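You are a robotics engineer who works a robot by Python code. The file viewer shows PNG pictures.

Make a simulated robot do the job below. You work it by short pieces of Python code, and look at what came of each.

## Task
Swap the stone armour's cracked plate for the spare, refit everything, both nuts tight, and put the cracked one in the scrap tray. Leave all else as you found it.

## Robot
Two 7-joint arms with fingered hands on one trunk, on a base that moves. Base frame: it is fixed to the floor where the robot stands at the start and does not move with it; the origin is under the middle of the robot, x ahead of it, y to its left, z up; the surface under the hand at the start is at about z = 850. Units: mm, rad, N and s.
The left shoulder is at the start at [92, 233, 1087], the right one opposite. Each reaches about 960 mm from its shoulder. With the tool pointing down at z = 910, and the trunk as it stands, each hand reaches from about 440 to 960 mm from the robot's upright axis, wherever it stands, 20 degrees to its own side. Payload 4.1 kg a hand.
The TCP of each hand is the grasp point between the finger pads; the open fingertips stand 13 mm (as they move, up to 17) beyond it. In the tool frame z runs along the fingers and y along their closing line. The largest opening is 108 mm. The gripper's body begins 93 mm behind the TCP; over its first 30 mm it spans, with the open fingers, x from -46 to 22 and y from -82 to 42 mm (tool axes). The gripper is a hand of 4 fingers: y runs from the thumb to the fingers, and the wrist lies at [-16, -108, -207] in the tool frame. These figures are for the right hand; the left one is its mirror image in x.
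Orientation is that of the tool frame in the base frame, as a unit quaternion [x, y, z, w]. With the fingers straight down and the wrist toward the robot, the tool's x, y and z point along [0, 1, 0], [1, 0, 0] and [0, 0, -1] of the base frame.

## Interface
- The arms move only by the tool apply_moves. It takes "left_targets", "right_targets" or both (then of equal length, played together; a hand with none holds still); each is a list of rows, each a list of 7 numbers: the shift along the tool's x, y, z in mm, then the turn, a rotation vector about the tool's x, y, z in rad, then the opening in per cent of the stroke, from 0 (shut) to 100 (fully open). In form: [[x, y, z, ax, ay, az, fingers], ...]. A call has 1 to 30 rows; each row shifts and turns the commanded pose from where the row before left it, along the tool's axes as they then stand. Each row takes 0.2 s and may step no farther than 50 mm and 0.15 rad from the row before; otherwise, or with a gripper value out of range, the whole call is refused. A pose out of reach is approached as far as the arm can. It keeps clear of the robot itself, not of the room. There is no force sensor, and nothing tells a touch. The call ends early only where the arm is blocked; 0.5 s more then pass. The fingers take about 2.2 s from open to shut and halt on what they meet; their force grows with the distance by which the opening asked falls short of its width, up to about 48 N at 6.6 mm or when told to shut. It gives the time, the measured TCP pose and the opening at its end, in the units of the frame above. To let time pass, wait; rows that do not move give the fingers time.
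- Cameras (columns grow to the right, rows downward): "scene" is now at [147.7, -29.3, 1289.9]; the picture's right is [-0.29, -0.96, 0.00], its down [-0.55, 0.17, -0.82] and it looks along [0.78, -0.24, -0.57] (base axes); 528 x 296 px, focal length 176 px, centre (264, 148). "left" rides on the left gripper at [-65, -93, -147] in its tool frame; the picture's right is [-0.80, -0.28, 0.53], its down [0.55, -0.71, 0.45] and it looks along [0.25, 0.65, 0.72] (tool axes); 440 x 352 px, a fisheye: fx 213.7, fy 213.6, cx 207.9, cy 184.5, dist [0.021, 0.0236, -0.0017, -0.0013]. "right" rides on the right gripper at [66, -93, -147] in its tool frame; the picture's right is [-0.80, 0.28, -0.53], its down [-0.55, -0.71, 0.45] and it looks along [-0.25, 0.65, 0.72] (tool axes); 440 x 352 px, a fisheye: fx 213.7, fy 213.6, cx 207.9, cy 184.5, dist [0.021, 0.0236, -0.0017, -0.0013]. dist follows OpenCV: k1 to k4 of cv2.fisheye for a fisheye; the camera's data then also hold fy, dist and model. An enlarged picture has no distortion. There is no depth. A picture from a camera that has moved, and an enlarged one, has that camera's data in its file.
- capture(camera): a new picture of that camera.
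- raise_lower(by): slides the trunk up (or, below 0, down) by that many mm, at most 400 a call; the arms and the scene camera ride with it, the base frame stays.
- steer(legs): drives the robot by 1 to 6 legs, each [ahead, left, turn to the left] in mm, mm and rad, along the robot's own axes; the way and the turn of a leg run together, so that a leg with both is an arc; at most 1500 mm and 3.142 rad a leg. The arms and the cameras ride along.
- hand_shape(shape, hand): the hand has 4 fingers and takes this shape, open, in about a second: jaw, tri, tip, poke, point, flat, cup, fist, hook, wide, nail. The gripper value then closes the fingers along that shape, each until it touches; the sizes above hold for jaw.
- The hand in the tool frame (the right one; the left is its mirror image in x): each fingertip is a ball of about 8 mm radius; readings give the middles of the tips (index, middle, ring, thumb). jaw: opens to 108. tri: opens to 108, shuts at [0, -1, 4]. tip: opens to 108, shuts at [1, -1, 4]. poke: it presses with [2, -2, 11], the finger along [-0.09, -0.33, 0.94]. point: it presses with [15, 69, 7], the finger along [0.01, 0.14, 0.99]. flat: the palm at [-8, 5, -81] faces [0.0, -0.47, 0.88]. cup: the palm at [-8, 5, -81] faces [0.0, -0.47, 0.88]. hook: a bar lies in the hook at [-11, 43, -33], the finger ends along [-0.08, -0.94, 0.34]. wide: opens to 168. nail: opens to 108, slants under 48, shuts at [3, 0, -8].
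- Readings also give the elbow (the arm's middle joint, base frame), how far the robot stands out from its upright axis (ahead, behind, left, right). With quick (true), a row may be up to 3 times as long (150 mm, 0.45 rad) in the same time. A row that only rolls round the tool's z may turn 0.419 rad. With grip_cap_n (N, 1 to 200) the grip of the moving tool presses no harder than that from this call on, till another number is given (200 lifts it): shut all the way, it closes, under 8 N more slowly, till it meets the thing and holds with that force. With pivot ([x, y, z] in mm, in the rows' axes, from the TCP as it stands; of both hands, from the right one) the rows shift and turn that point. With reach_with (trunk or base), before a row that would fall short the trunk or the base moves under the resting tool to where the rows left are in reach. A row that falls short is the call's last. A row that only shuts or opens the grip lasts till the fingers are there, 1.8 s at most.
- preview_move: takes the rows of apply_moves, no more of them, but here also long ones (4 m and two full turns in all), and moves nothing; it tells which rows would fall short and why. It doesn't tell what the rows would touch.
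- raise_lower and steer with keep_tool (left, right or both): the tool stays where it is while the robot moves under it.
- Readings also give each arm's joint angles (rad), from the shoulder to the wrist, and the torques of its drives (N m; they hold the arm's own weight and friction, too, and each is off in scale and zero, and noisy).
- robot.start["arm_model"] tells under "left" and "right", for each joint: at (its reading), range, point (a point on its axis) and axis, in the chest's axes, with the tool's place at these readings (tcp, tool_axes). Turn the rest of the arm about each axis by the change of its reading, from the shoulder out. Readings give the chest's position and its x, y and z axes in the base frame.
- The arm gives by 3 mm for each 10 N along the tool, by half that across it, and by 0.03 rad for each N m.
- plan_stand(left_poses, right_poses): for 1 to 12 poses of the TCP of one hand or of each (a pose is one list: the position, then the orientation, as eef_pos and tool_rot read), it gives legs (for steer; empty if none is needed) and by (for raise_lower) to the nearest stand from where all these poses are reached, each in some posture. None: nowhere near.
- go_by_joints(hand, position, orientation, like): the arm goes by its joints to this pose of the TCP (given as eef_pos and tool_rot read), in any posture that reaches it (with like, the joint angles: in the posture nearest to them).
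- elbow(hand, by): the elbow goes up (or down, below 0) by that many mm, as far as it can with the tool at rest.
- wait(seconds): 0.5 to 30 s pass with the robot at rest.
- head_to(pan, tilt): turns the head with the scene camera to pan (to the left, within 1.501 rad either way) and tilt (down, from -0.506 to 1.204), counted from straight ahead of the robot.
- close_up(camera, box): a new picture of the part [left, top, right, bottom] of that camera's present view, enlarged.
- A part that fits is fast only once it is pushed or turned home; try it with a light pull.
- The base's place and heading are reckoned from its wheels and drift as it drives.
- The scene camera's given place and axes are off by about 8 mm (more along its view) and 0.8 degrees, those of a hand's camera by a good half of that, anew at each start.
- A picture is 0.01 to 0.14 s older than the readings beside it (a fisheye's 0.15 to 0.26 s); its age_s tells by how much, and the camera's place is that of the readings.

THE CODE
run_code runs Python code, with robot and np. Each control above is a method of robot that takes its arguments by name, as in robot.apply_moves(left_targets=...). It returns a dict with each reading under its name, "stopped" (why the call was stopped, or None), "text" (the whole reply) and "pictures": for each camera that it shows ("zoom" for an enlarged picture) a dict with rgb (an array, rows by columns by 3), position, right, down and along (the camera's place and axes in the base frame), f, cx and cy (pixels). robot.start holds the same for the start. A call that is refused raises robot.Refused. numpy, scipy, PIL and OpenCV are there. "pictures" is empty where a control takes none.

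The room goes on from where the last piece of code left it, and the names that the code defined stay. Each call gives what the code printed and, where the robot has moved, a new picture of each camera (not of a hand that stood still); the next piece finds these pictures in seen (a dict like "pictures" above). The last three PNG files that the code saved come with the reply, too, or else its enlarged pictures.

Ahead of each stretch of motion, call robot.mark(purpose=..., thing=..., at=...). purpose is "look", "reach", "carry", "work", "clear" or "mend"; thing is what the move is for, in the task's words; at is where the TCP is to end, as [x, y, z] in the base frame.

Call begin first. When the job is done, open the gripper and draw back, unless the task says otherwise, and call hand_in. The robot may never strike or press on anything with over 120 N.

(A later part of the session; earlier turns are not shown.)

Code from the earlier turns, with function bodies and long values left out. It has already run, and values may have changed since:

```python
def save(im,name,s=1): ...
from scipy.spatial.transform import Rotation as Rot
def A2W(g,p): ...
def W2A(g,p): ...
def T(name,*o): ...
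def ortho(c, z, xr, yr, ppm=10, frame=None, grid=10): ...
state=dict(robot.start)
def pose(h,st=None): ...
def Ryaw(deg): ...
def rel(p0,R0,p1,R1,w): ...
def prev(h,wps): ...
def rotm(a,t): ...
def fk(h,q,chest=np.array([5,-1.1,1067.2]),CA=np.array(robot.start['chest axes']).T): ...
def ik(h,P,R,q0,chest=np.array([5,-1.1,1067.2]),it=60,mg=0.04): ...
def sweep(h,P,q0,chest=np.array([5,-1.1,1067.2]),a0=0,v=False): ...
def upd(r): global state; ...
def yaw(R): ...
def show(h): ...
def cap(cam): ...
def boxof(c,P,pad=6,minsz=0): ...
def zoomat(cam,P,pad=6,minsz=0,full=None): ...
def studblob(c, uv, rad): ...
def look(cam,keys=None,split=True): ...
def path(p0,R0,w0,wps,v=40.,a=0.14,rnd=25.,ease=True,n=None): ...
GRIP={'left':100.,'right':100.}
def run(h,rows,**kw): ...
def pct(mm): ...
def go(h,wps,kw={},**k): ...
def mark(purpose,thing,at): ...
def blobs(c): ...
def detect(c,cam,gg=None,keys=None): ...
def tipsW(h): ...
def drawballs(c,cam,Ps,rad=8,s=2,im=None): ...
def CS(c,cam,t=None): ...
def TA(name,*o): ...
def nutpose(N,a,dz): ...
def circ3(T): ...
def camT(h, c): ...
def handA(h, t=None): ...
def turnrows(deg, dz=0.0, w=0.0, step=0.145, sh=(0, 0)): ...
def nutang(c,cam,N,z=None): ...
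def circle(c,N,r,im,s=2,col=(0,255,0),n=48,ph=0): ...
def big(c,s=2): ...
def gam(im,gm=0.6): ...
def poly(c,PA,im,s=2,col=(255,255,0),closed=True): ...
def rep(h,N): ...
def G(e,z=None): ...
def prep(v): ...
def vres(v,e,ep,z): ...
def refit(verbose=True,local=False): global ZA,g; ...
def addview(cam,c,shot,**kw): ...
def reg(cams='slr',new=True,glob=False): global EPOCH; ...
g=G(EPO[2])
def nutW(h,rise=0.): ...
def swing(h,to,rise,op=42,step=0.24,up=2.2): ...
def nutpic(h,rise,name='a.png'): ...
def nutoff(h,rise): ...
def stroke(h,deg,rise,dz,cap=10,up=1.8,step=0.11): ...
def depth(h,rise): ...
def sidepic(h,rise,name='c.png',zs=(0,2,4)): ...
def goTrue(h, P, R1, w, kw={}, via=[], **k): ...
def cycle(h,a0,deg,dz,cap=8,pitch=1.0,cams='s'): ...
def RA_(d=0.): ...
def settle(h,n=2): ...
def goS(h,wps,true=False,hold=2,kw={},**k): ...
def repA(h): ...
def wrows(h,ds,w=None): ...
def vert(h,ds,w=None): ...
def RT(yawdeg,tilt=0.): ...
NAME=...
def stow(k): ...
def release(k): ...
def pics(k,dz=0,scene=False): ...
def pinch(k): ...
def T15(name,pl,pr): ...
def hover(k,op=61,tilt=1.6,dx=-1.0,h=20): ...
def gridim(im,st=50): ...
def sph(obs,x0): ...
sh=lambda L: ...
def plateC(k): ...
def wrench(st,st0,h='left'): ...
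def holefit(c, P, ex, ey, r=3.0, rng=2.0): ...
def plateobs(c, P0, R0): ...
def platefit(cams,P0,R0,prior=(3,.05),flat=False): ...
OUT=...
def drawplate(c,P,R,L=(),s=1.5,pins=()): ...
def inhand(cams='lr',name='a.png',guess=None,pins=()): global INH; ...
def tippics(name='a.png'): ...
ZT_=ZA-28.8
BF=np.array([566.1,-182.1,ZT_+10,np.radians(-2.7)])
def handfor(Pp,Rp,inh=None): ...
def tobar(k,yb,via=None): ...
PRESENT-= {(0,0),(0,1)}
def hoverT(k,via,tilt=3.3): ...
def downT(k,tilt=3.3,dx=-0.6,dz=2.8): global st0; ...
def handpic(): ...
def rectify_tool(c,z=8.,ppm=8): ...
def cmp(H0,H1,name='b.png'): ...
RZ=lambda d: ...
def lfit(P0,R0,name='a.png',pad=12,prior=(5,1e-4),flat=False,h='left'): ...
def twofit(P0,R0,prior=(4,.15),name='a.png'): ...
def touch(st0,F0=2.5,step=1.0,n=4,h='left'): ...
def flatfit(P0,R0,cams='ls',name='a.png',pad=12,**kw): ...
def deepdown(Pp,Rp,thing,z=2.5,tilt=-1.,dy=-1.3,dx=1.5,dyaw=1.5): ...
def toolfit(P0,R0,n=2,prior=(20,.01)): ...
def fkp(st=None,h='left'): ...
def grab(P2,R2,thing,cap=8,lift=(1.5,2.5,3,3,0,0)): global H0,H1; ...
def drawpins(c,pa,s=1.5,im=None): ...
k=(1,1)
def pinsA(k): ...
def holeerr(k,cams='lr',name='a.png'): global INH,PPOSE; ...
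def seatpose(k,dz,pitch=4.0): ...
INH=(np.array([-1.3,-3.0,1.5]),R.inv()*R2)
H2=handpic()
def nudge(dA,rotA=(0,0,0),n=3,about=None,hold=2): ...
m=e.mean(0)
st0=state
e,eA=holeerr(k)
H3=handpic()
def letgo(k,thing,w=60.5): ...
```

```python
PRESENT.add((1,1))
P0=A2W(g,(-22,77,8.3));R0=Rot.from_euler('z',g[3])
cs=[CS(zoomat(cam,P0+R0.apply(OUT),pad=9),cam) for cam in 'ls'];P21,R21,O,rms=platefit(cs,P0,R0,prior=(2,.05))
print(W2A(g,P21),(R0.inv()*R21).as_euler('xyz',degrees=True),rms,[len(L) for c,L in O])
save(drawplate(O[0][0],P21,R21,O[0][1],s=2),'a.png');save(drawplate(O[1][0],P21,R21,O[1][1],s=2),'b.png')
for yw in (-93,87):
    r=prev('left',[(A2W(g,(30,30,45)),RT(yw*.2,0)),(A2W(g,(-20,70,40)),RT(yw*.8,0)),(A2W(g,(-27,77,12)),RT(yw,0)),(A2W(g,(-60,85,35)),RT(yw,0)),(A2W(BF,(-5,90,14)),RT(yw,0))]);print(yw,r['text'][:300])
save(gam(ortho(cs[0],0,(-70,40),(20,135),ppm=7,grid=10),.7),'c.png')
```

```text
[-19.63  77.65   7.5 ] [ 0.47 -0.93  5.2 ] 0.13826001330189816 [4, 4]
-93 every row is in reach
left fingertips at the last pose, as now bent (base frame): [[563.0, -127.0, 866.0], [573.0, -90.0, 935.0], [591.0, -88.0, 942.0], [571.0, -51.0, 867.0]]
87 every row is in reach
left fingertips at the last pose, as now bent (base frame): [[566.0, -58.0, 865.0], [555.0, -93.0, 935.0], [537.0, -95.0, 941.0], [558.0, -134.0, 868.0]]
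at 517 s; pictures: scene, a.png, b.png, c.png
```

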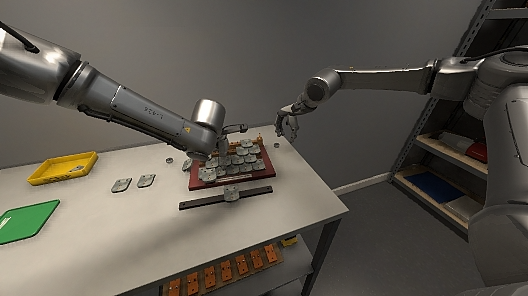

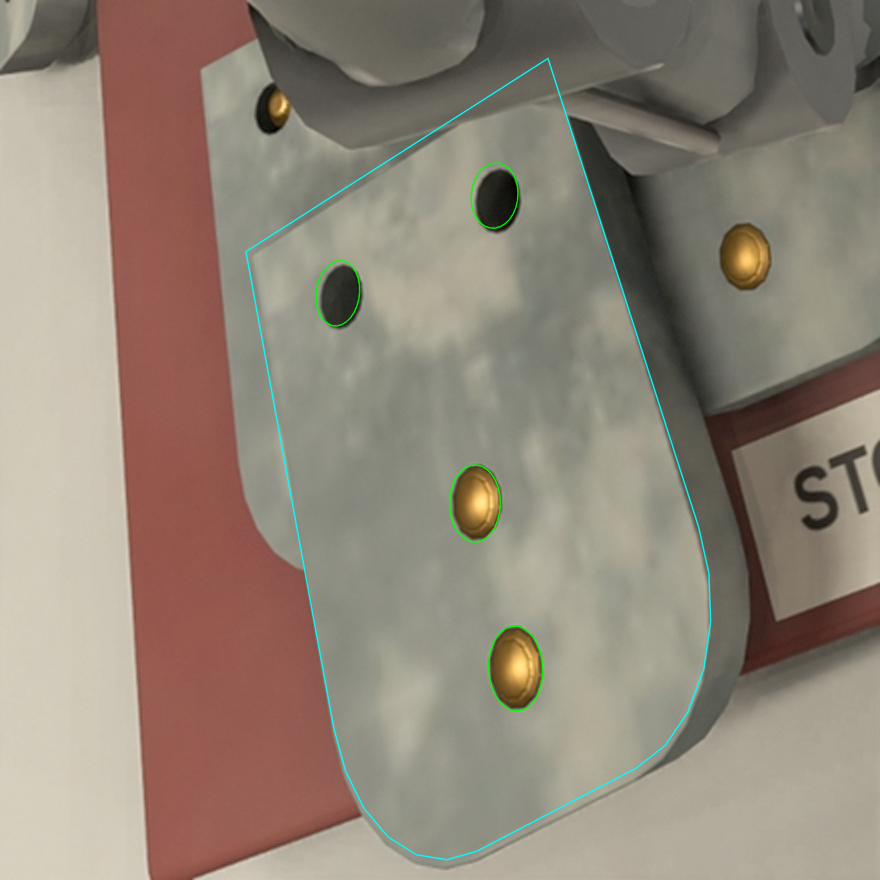

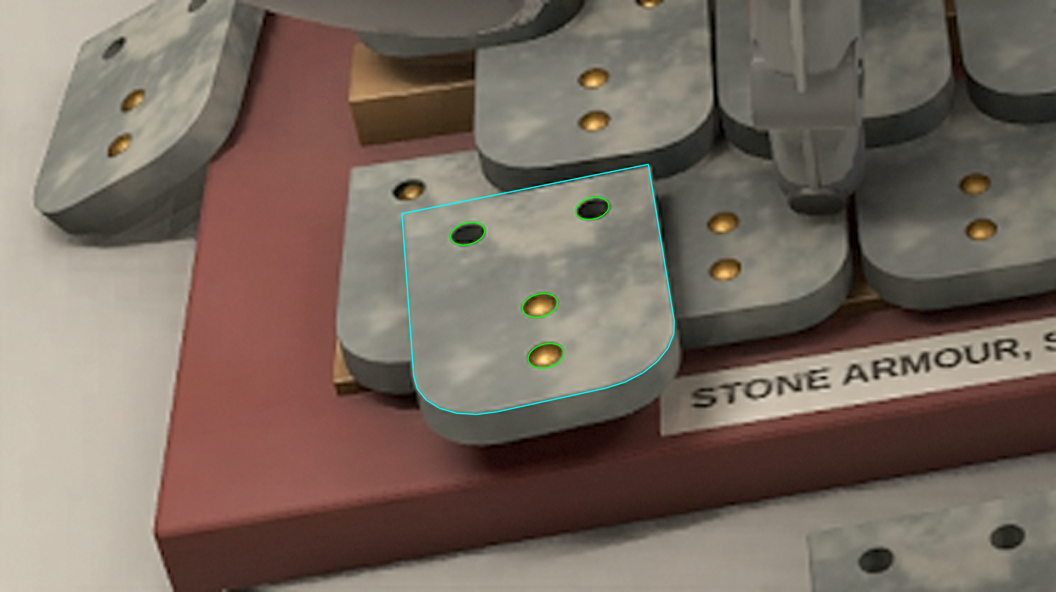

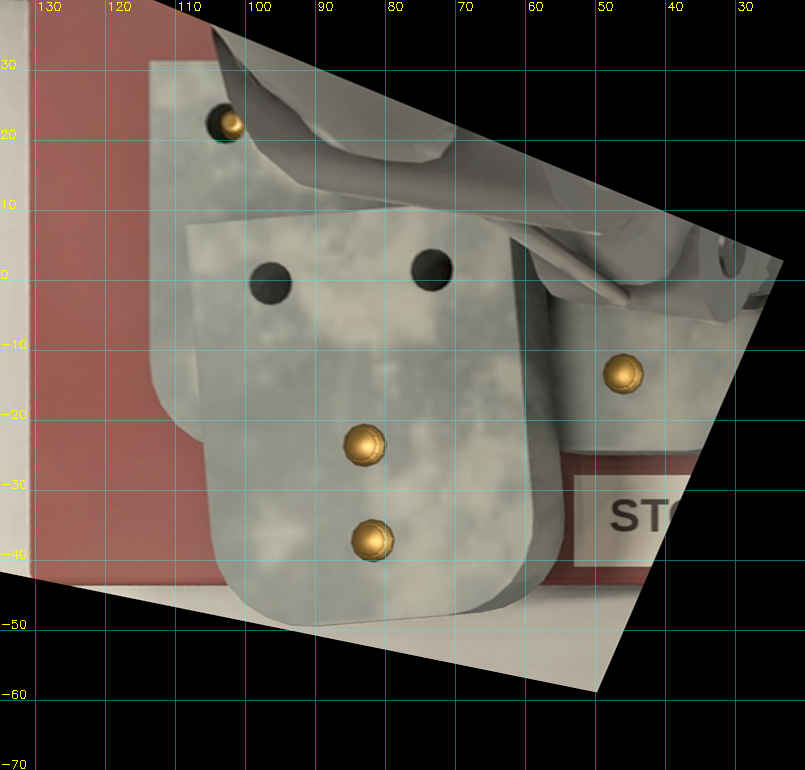

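```python
def lcam(P0,R0,**kw):return flatfit(P0,R0,cams='l',pad=22,**kw)
p,R=pose('left');k=(2,1);P21=A2W(g,(-19.6,77.65,8.1));R21=Rot.from_euler('z',np.degrees(g[3])+5.2,degrees=True)
Rn=RT(np.degrees(g[3])+5.2-90+2,-1);Pg=P21+R21.apply([-1,0,0])-Rn.apply([-0.3,-0.6,0]);mark('reach',NAME[k],Pg+[0,0,-4])
goS('left',[(p+[0,0,24],R,pct(61)),(A2W(g,(10,50,44)),RT(-35,1),pct(75))],v=14,rnd=10,hold=0)
upd(robot.hand_shape(shape='nail',hand='left'));GRIP['left']=100
goS('left',[(Pg+[0,0,24],Rn,pct(56)),(Pg+[0,0,9.5],Rn,pct(48.5))],v=6,rnd=8,hold=3)
reg('slr');repA('left');P21,R21=flatfit(P21,R21,cams='ls',pad=20);print(state['left_fingertips'],state['left_width'])
c1=zoomat('s',[P21],minsz=40);save(gam(big(c1,2),.7),'b.png')
```

```text
board [ 663.83 -207.7    -2.87] {'s': 18, 'l': 7, 'r': 22}
true A [-20.16  78.63  19.17] yaw rel -82.77 tilt [ 0.05 -0.99] | read A [-20.45  77.77  18.33] w 46.8 tau [23.84, 6.17, 9.98, -2.54, -0.96, 0.79, 0.09]
plate [ 647.64 -129.15  885.44] [ 0.   -0.    1.24] A [-20.11  77.64   8.08] tool [-0.07  0.8  11.11] rms 0.43 [3, 4]
[[-0.7, 30.2, -7.2], [9.1, -4.3, -51.0], [27.4, -7.6, -59.9], [2.2, -31.1, -8.9]] 46.8
at 524 s; pictures: scene, left, a.png, b.png
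```

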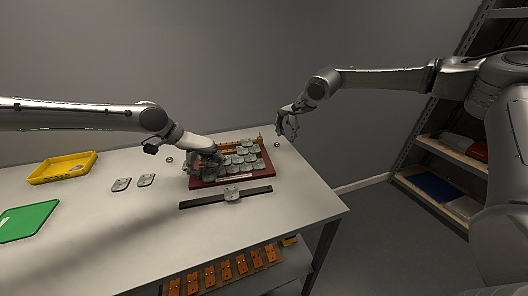

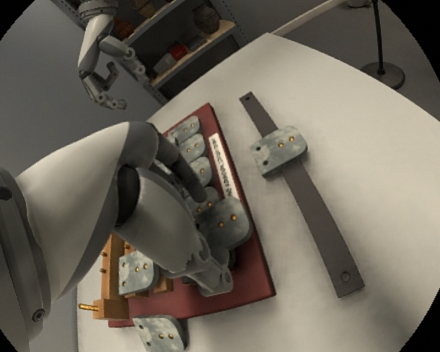

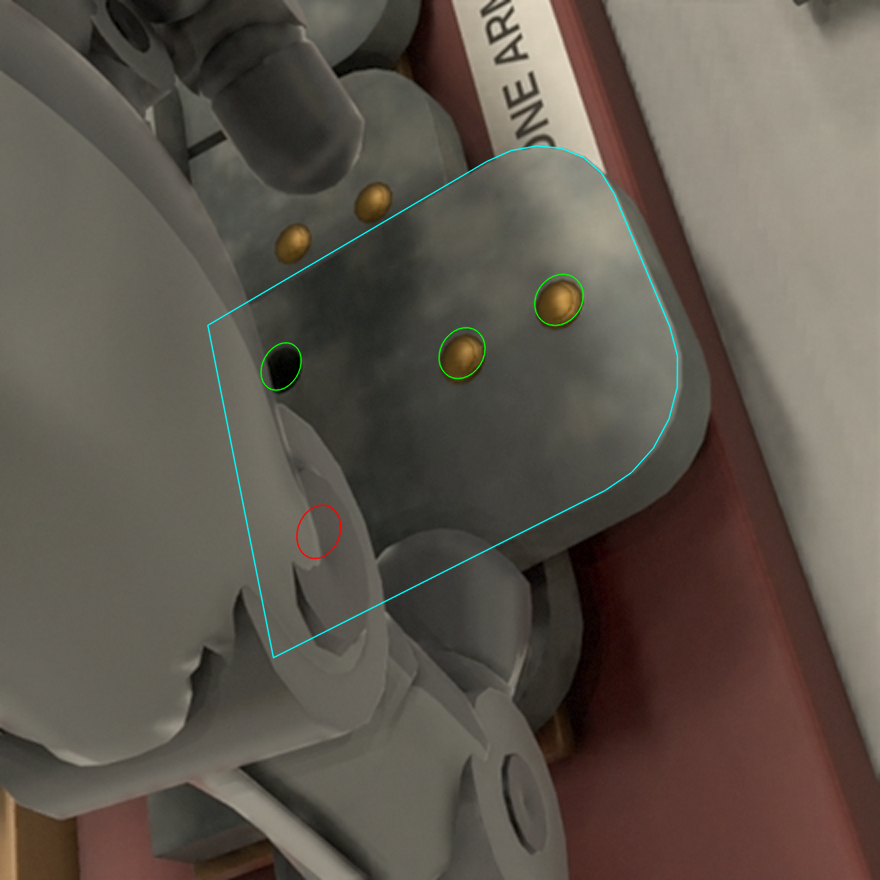

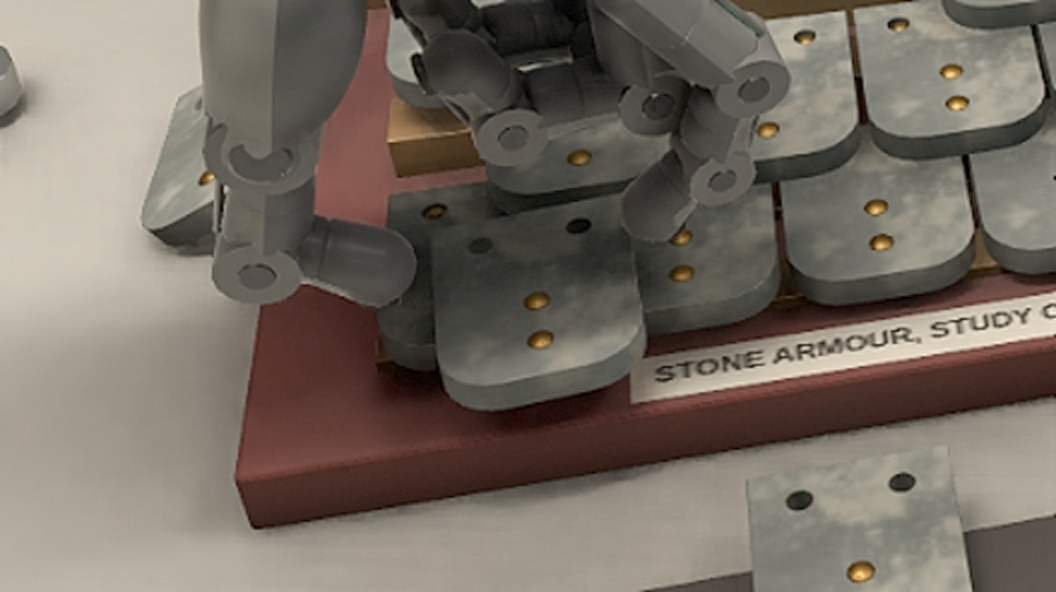

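```python
st0=state;w=pct(51.6);f0=fkp()
run('left',[[0,0.8,1.5,0,0,0,w],[0,0.4,3,0,0,0,w],[0,0,4,0,0,0,w],[0,0,3,0,0,0,w],[0,0,1.5,0,0,0,w],[0,0,0,0,0,0,w],[0,0,0,0,0,0,w]])
touch(st0,F0=3.0,step=1.2);print(fkp()-f0,wrench(state,st0));reg('slr');repA('left');P21,R21=flatfit(P21,R21,cams='ls',pad=20);print(state['left_fingertips'],state['left_width'])
c1=zoomat('s',[P21],minsz=34);save(gam(big(c1,2),.7),'b.png')
```

```text
touch z [ 647.8 -130.7  882.5] F [ 0.7 -0.8 -3.3]
[  0.7   -1.49 -13.11] [(-45, array([ 0.6, -0.3, -3.2]), 1.22), (-20, array([ 0.7, -0.6, -3.3]), 1.13), (0, array([ 0.7, -0.8, -3.3]), 1.09), (20, array([ 0.8, -1. , -3.3]), 1.09), (45, array([ 0.7, -1.2, -3.2]), 1.13)]
board [ 663.82 -208.     -2.9 ] {'s': 16, 'l': 8, 'r': 22}
true A [-20.3   78.01   5.31] yaw rel -82.81 tilt [ 0.05 -0.81] | read A [-19.9   76.39   5.13] w 51.0 tau [22.41, 4.94, 9.18, -2.51, -0.98, 0.61, -0.02]
plate [ 647.76 -129.54  885.43] [-0.   -0.    1.38] A [-20.    77.54   8.06] tool [ 0.23  0.54 -2.75] rms 0.40 [2, 4]
[[-0.2, 33.7, -6.0], [9.1, -4.3, -51.0], [27.4, -7.6, -59.9], [2.2, -34.1, -8.3]] 51.0
at 526 s; pictures: scene, left, a.png, b.png
```

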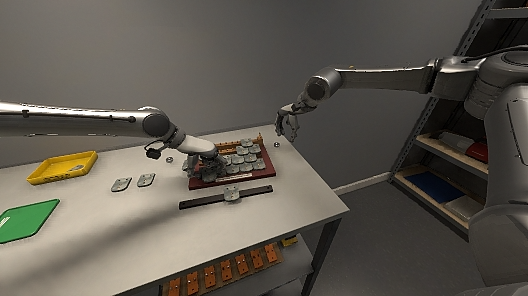

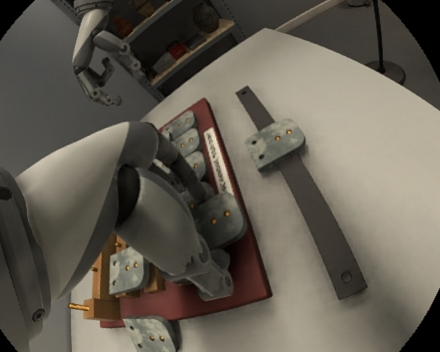

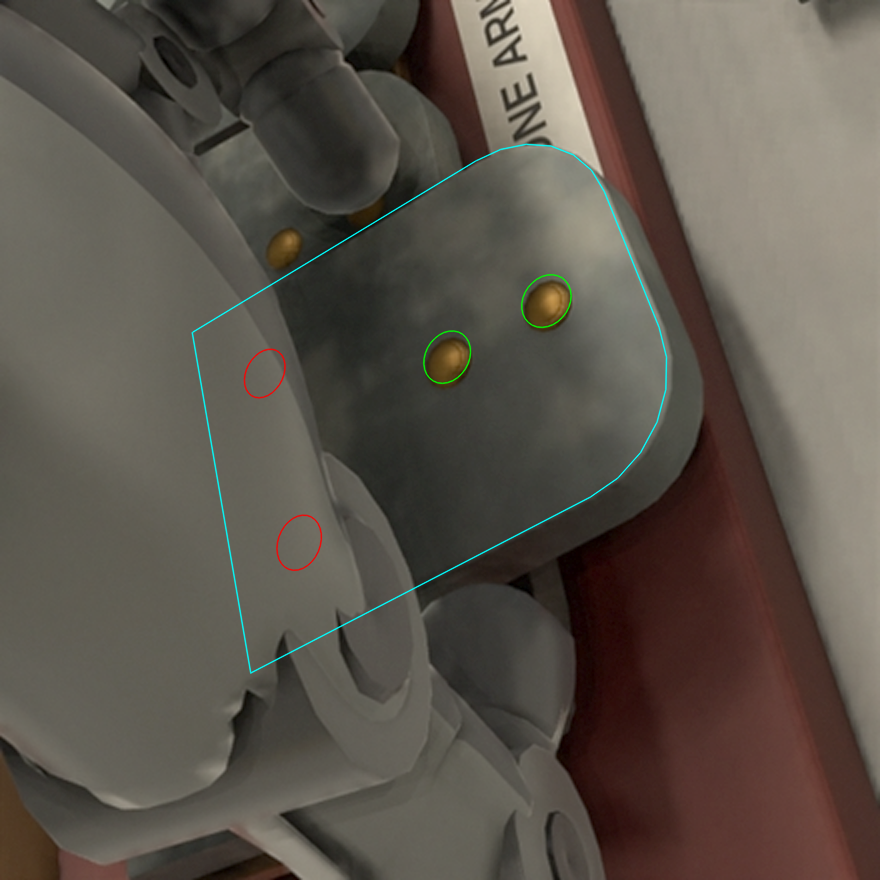

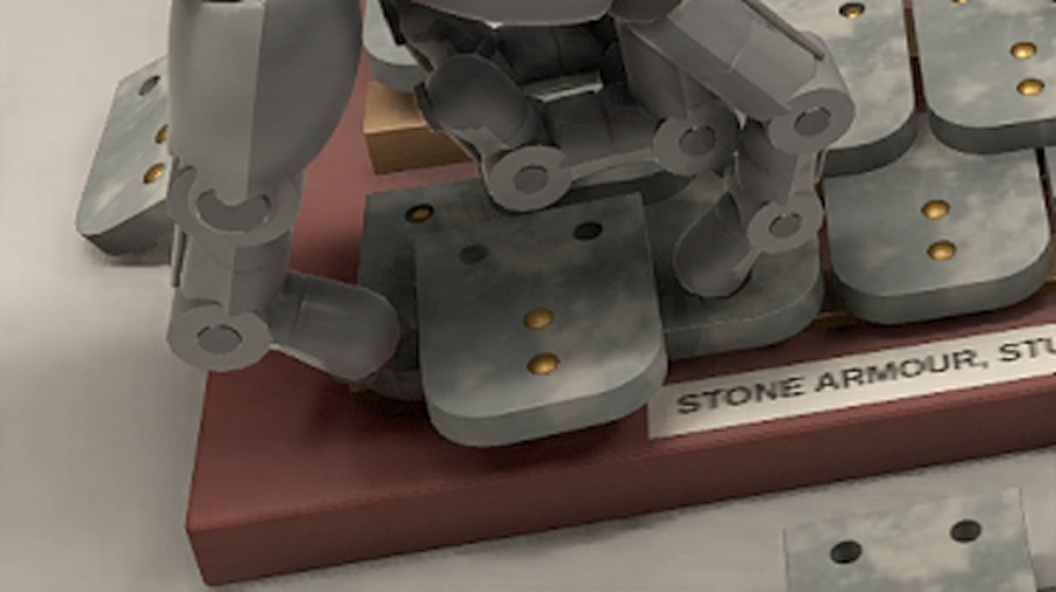

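```python
run('left',[[0,0,1.0,0,0,0,0],[0,0,1.2,0,0,0,0],[0,0,0,0,0,0,0]],grip_cap_n=6);upd(robot.wait(seconds=2.2))
print(state['left_fingertips'],state['left_width'],wrench(state,st0)[2]);H0=handpic();f0=fkp()
c1=zoomat('s',[P21],minsz=34);save(gam(big(c1,2),.7),'a.png')
mark('carry',NAME[k],pose('left')[0]+[0,0,7])
run('left',vert('left',(0.6,0.8,1.0,1.3,1.5,1.5,1.3,0,0)));H1=handpic();cmp(H0,H1);print(fkp()-f0,state['left_fingertips'],state['left_width'],wrench(state,st0)[2])
c1=zoomat('s',[P21],minsz=34);save(gam(big(c1,2),.7),'c.png')
```

```text
[[-1.3, 25.3, -7.7], [9.0, -3.0, -63.4], [27.2, -5.1, -71.0], [0.7, -29.0, -9.1]] 40.0 (0, array([-0.9,  0. , -2.9]), 0.71)
[0.02 1.03 7.11] [[-0.8, 25.3, -6.7], [9.0, -3.0, -63.4], [27.2, -5.1, -71.0], [0.7, -29.0, -9.1]] 39.3 (0, array([-0. , -0.4,  0.3]), 0.35)
at 531 s; pictures: scene, left, a.png, b.png, c.png
```

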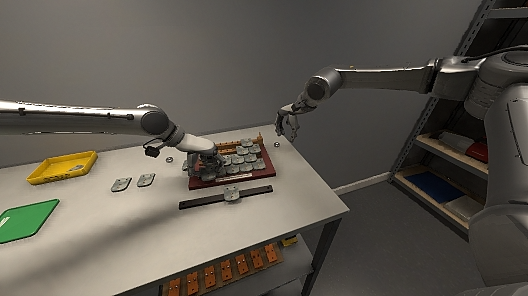

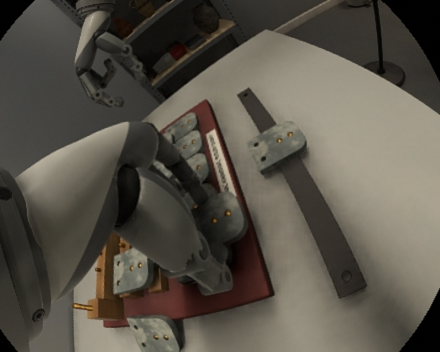

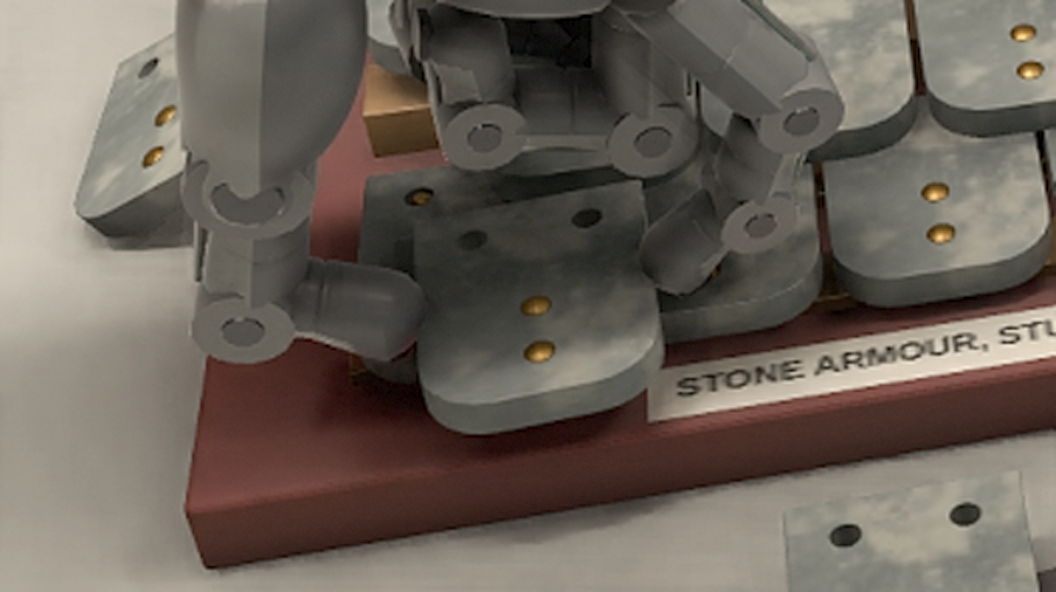

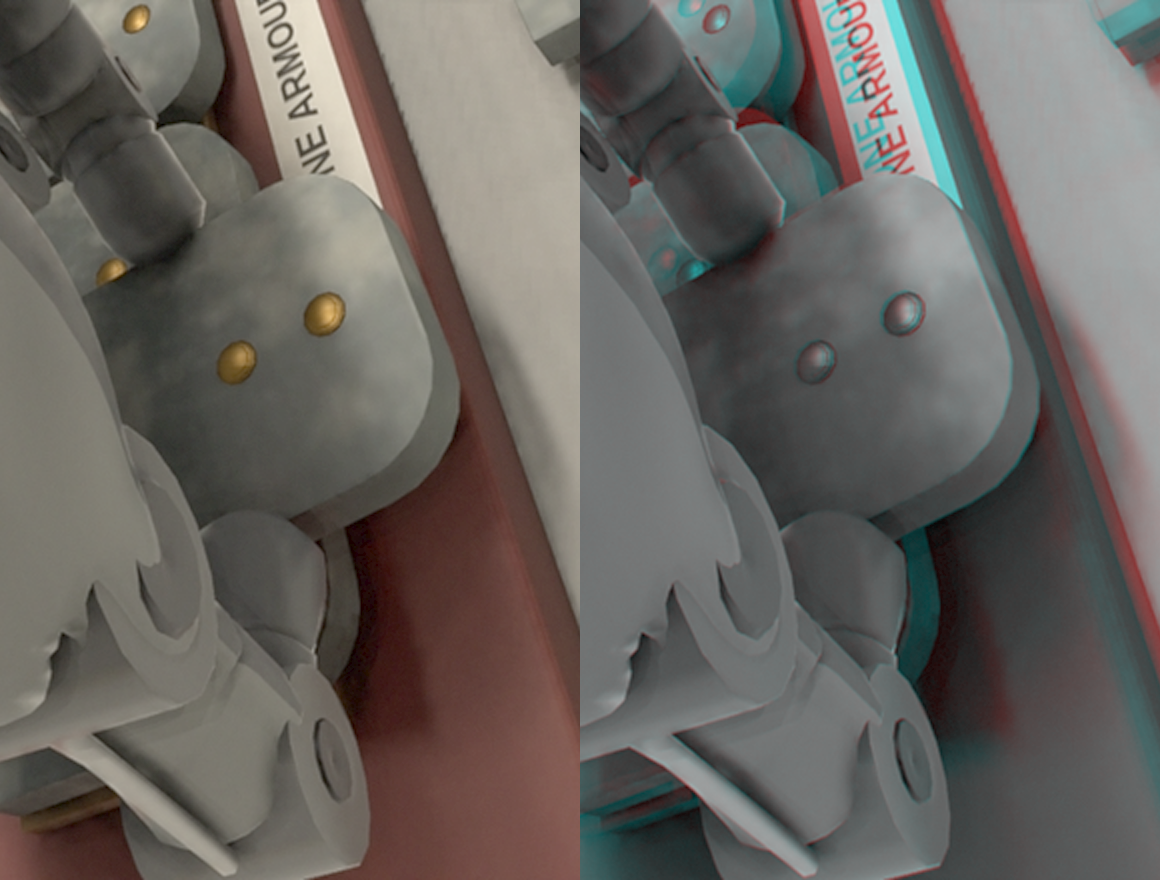

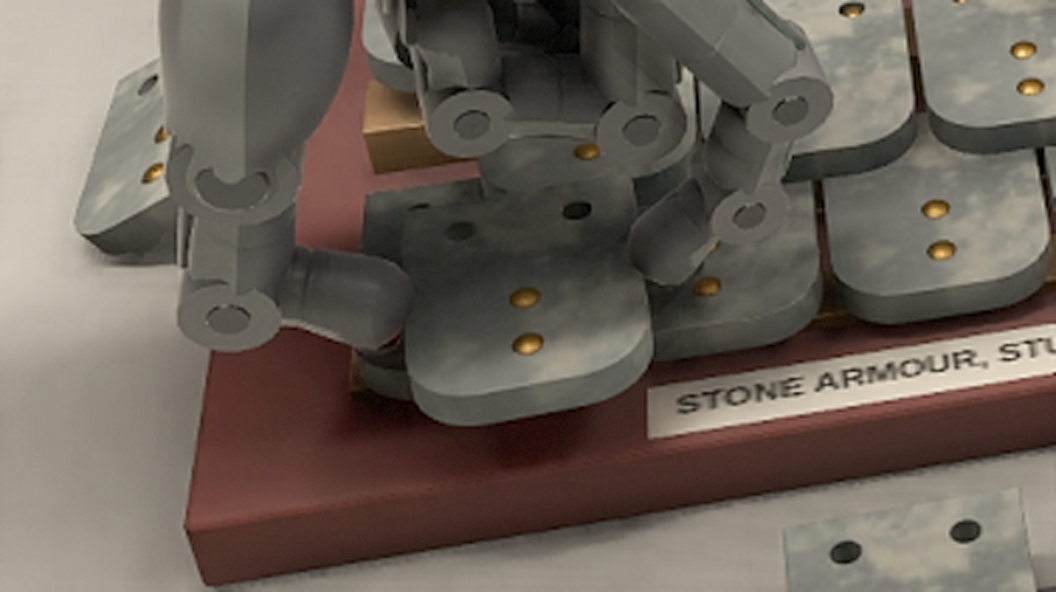

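```python
def nail2bar(k,yb,via,inh,dz=6,yawp=None):
    Pp=A2W(BF,(0,yb,8));Rp=Rot.from_euler('z',BF[3] if yawp is None else yawp);P,R1=handfor(Pp,Rp,inh);mark('carry',NAME[k],P)
    goS('left',via(P,R1)+[(P+[0,0,dz],R1,0)],v=16,rnd=20,hold=1)
    print('w',state['left_width']);reg('slr');p,R=handA('left');P1,R2=flatfit(p+R.apply(inh[0]),R*inh[1],cams='ls',pad=20,prior=(2,.06));print('on bar frame',W2A(BF,P1));return P1,R2
def bar2tip(k,P1,R1,turn):
    global st0
    st0=state;b=W2A(BF,P1);d=Rot.from_euler('z',BF[3]).apply([-b[0]*0.7,0,-(b[2]-8)-0.3])
    run('left',wrows('left',[d*.4,d*.35,d*.25,(0,0,0)]));print(wrench(state,st0)[2],state['left_width']);p,R=pose('left')
    mark('clear',NAME[k],p+[0,0,28]);run('left',[[0,0,0,0,0,0,pct(52)]])
    Pp=np.r_[(P1+d)[:2],ZT_+18];yp=R1.as_euler('xyz',degrees=True)[2];mark('reach',NAME[k],Pp+[0,0,3])
    goS('left',[(p+[0,0,12],R,pct(56)),(Pp+[-6,0,32],RT(yp+turn*0.75,0),pct(70))],v=12,rnd=6,hold=0)
    upd(robot.hand_shape(shape='tip',hand='left'));GRIP['left']=100
    Rk=RT(yp+1.5,-1);Ph=Pp-Rk.apply([1.5,-1.3,19])
    goS('left',[(Pp+[-6,0,32],RT(yp+turn*0.3,0),pct(66)),(Ph+[0,0,6],Rk,pct(63)),(Ph,Rk,pct(63))],v=5,rnd=5,hold=2)
    reg('slr');repA('left');P2,R2=flatfit(Pp,Rot.from_euler('z',yp,degrees=True));print(W2A(BF,P2));return P2,R2
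p,R=pose('left');inh=(np.array([0.2,-1,-4.3]),R.inv()*R21)
P2,R2=nail2bar(k,77,lambda P,R1:[(A2W(g,(-58,80,12)),R1,0),(P+[6,0,15],R1,0)],inh)
```

```text
w 39.0
board [ 664.56 -206.96   -2.9 ] {'s': 22, 'l': 0, 'r': 22}
Traceback (most recent call last):
  File "code155", line 17, in <module>
    P2,R2=nail2bar(k,77,lambda P,R1:[(A2W(g,(-58,80,12)),R1,0),(P+[6,0,15],R1,0)],inh)
          ~~~~~~~~^^^^^^^^^^^^^^^^^^^^^^^^^^^^^^^^^^^^^^^^^^^^^^^^^^^^^^^^^^^^^^^^^^^^
  File "code155", line 4, in nail2bar
    print('w',state['left_width']);reg('slr');p,R=handA('left');P1,R2=flatfit(p+R.apply(inh[0]),R*inh[1],cams='ls',pad=20,prior=(2,.06));print('on bar frame',W2A(BF,P1));return P1,R2
                                                  ~~~~~^^^^^^^^
  File "code19", line 11, in handA
    v=[v for v in VIEWS if v['shot']==(h[0],t)][0];c0=C(v['c'],h[0]);c1=CS(v['c'],h[0],t)
      ~~~~~~~~~~~~~~~~~~~~~~~~~~~~~~~~~~~~~~~~~^^^
IndexError: list index out of range
at 533 s; pictures: scene, left, 1756_zoom.png, 1758_zoom.png, 1759_zoom.png
```

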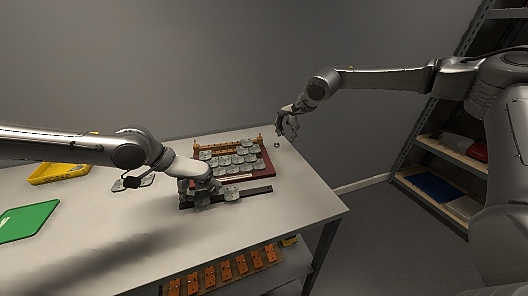

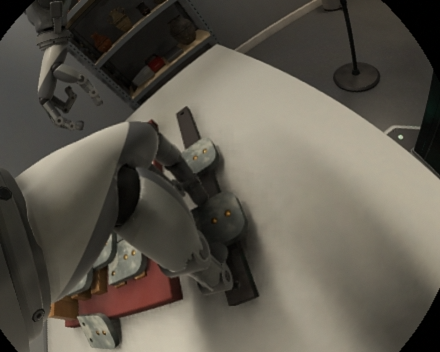

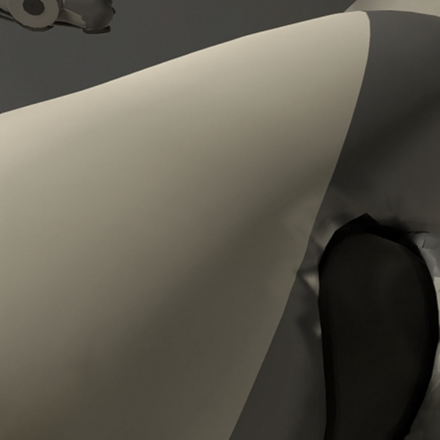

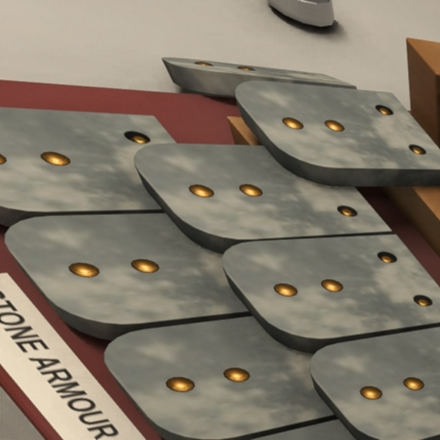

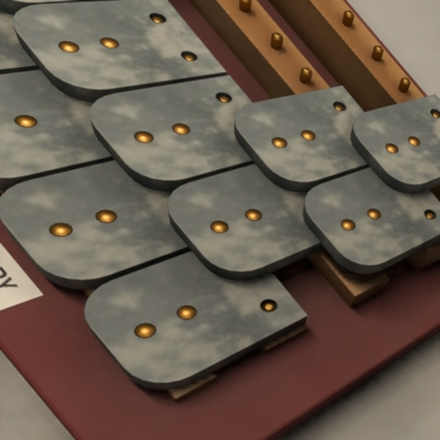

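```python
_handA=handA
def handA(h,t=None):
    try:return _handA(h,t)
    except IndexError:return pose(h)
PRESENT|={(0,0),(0,1)}
p,R=pose('left');P2,R2=flatfit(p+R.apply(inh[0]),R*inh[1],cams='ls',pad=20,prior=(2,.06));print(W2A(BF,P2))
c1=zoomat('s',[P2],minsz=40);save(gam(big(c1,2),.7),'b.png')
```

```text
plate [ 566.66 -103.29  873.23] [-0.05 -0.35 -2.15] A [-103.02   98.57   -4.14] tool [-2.56 -2.63 -5.16] rms 0.18 [2, 4]
[-3.15 78.74 14.66]
at 533 s; pictures: a.png, b.png
```

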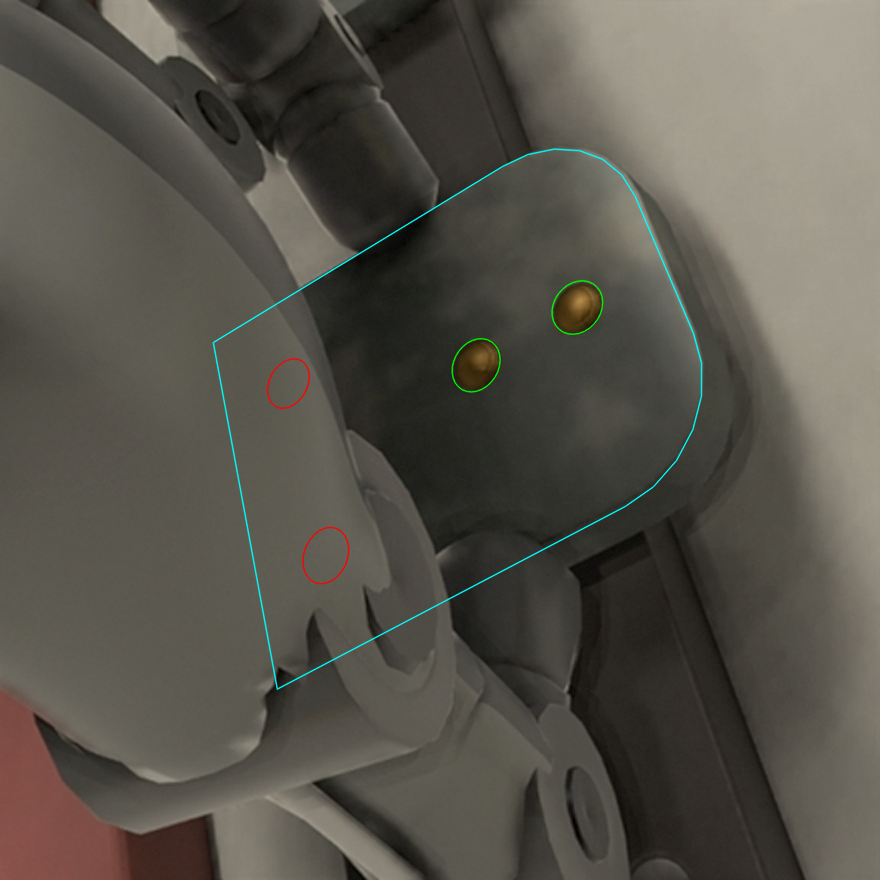

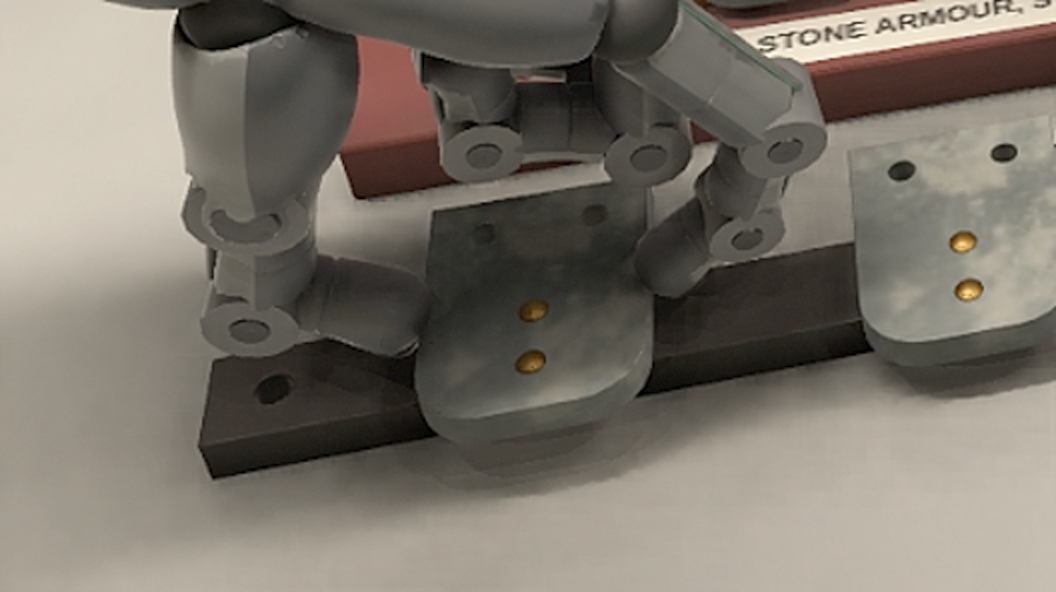

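```python
P2,R2=bar2tip(k,P2-[0,0,1.3],R2,-90);t=toolfit(P2,R2)
save(drawplate(CS(zoomat('l',P2+R2.apply(OUT),pad=12),'l'),P2,R2,s=2),'a.png')
```

```text
(0, array([-0.4,  1. ,  1.3]), 1.69) 39.0
board [ 664.84 -206.97   -2.9 ] {'s': 22, 'l': 26, 'r': 26}
true A [-101.89   97.34    9.53] yaw rel 2.26 tilt [0.52 0.01] | read A [-101.67   96.95    9.73] w 66.1 tau [20.02, 5.2, 8.38, -1.11, -1.58, -0.19, 0.05]
plate [ 571.7  -103.97  866.57] [-0.   0.  -2.3] A [-98.23  98.16 -10.8 ] tool [ 0.67  3.5  20.36] rms 0.17 [4, 2]
[ 1.91 78.31  8.  ]
toolfit [[0.57, 3.36, 19.96], [0.62, 3.37, 20.12]] 4
at 542 s; pictures: scene, left, a.png
```

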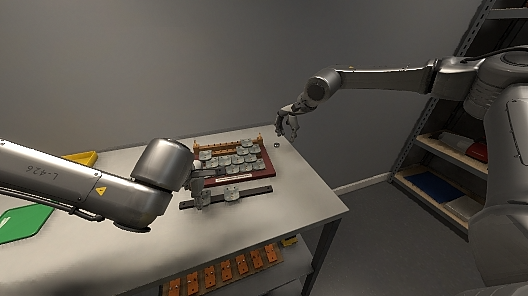

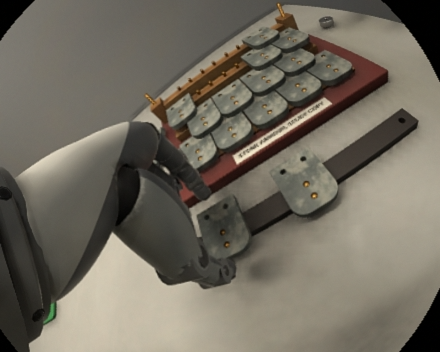

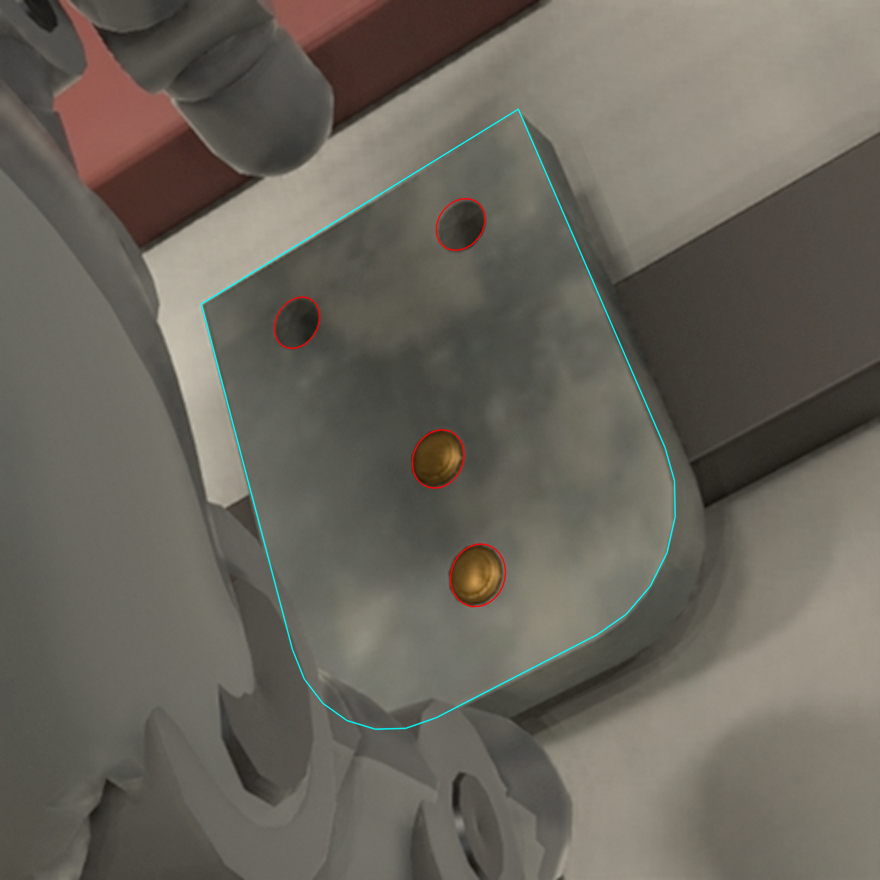

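```python
def deep2(P2,R2,t,thing,goal=(2.3,-1.8,2.6)):
    d=t-np.array(goal)-[0,0.4,0.6];w=GRIP['left'];mark('reach',thing,P2+[0,0,2.5]);f0=fkp()
    rows=[[d[0]*a,d[1]*a,d[2]*b,0,0,0,w] for a,b in ((.5,.06),(.4,.16),(.1,.3),(0,.26),(0,.15),(0,.07),(0,0),(0,0))]
    run('left',rows);t=toolfit(P2,R2);print('fk',fkp()-f0)
    e=t-np.array(goal)
    if abs(e[0])>1.8 or abs(e[1])>2.5 or e[2]>1.0 or e[2]<-2.2:
        run('left',[[e[0]*.8,e[1]*.6,e[2]*.7,0,0,0,w],[0,0,0,0,0,0,w],[0,0,0,0,0,0,w]]);t=toolfit(P2,R2)
    return t
t=deep2(P2,R2,t,NAME[k])
if 0<t[2]<3.8:P2,R2=grab(P2,R2,NAME[k]);t=toolfit(P2,R2)
```

```text
toolfit [[1.19, -4.41, 3.51], [1.57, -3.89, 4.41]] 4
fk [  5.22  -2.01 -17.66]
toolfit [[2.68, -0.46, 4.22], [2.54, -0.62, 3.91]] 4
at 545 s; pictures: scene, left, 1795_zoom.png, 1798_zoom.png, 1800_zoom.png
```

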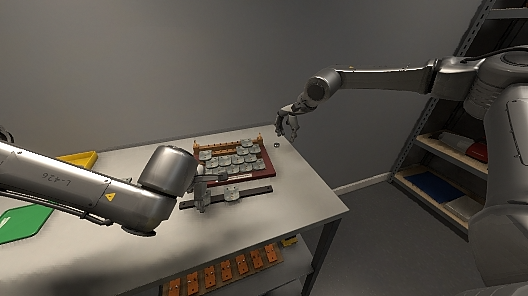

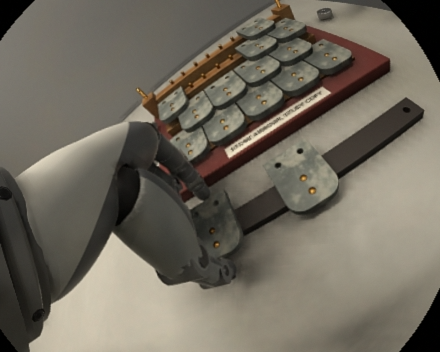

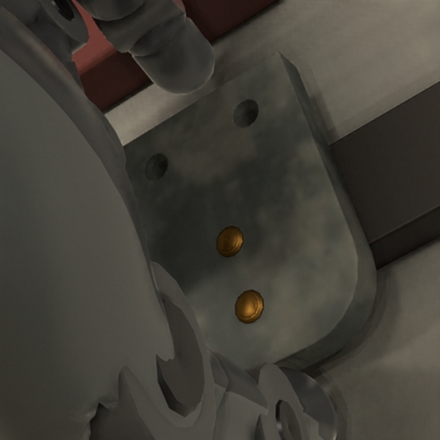

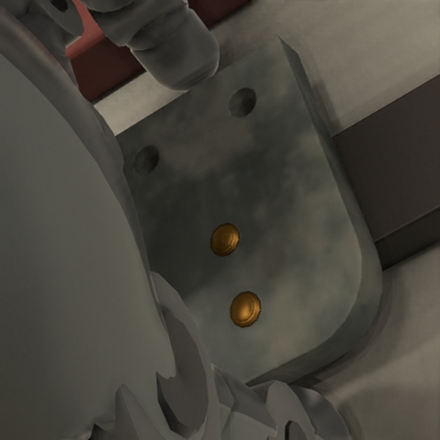

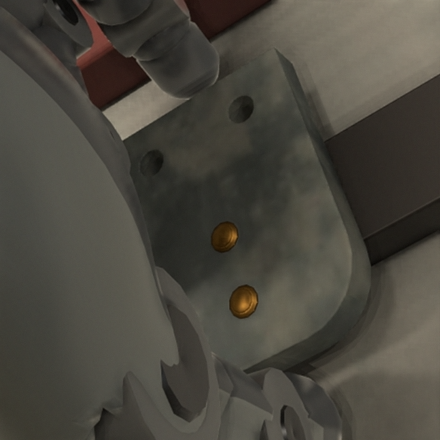

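```python
run('left',[[0,0,1.4,0,0,0,GRIP['left']]])
P2,R2=grab(P2,R2,NAME[k]);t=toolfit(P2,R2)
```

```text
50.7 [[-0.2, 30.8, 3.6], [8.8, -1.6, -64.8], [26.6, -3.1, -71.3], [4.1, -36.0, 3.7]]
board [ 664.74 -207.25   -2.87] {'s': 22, 'l': 26, 'r': 26}
true A [-96.95  95.57   0.25] yaw rel 2.19 tilt [0.59 0.03] | read A [-97.11  94.8   -1.27] w 50.8 tau [20.44, 4.94, 8.48, -0.82, -1.7, -0.32, 0.1]
50.8 [[-0.2, 30.8, 3.6], [8.8, -1.6, -64.8], [26.6, -3.1, -71.3], [4.1, -36.0, 3.7]]
plate [ 570.84 -104.15  876.64] [-0.44  0.26 -2.68] A [-98.95  98.26  -0.73] tool [ 2.77 -1.91  0.97] rms 0.07 [4, 1]
toolfit [[2.71, -2.03, 0.88], [2.77, -1.94, 1.01]] 4
at 550 s; pictures: scene, left, b.png, a.png
```

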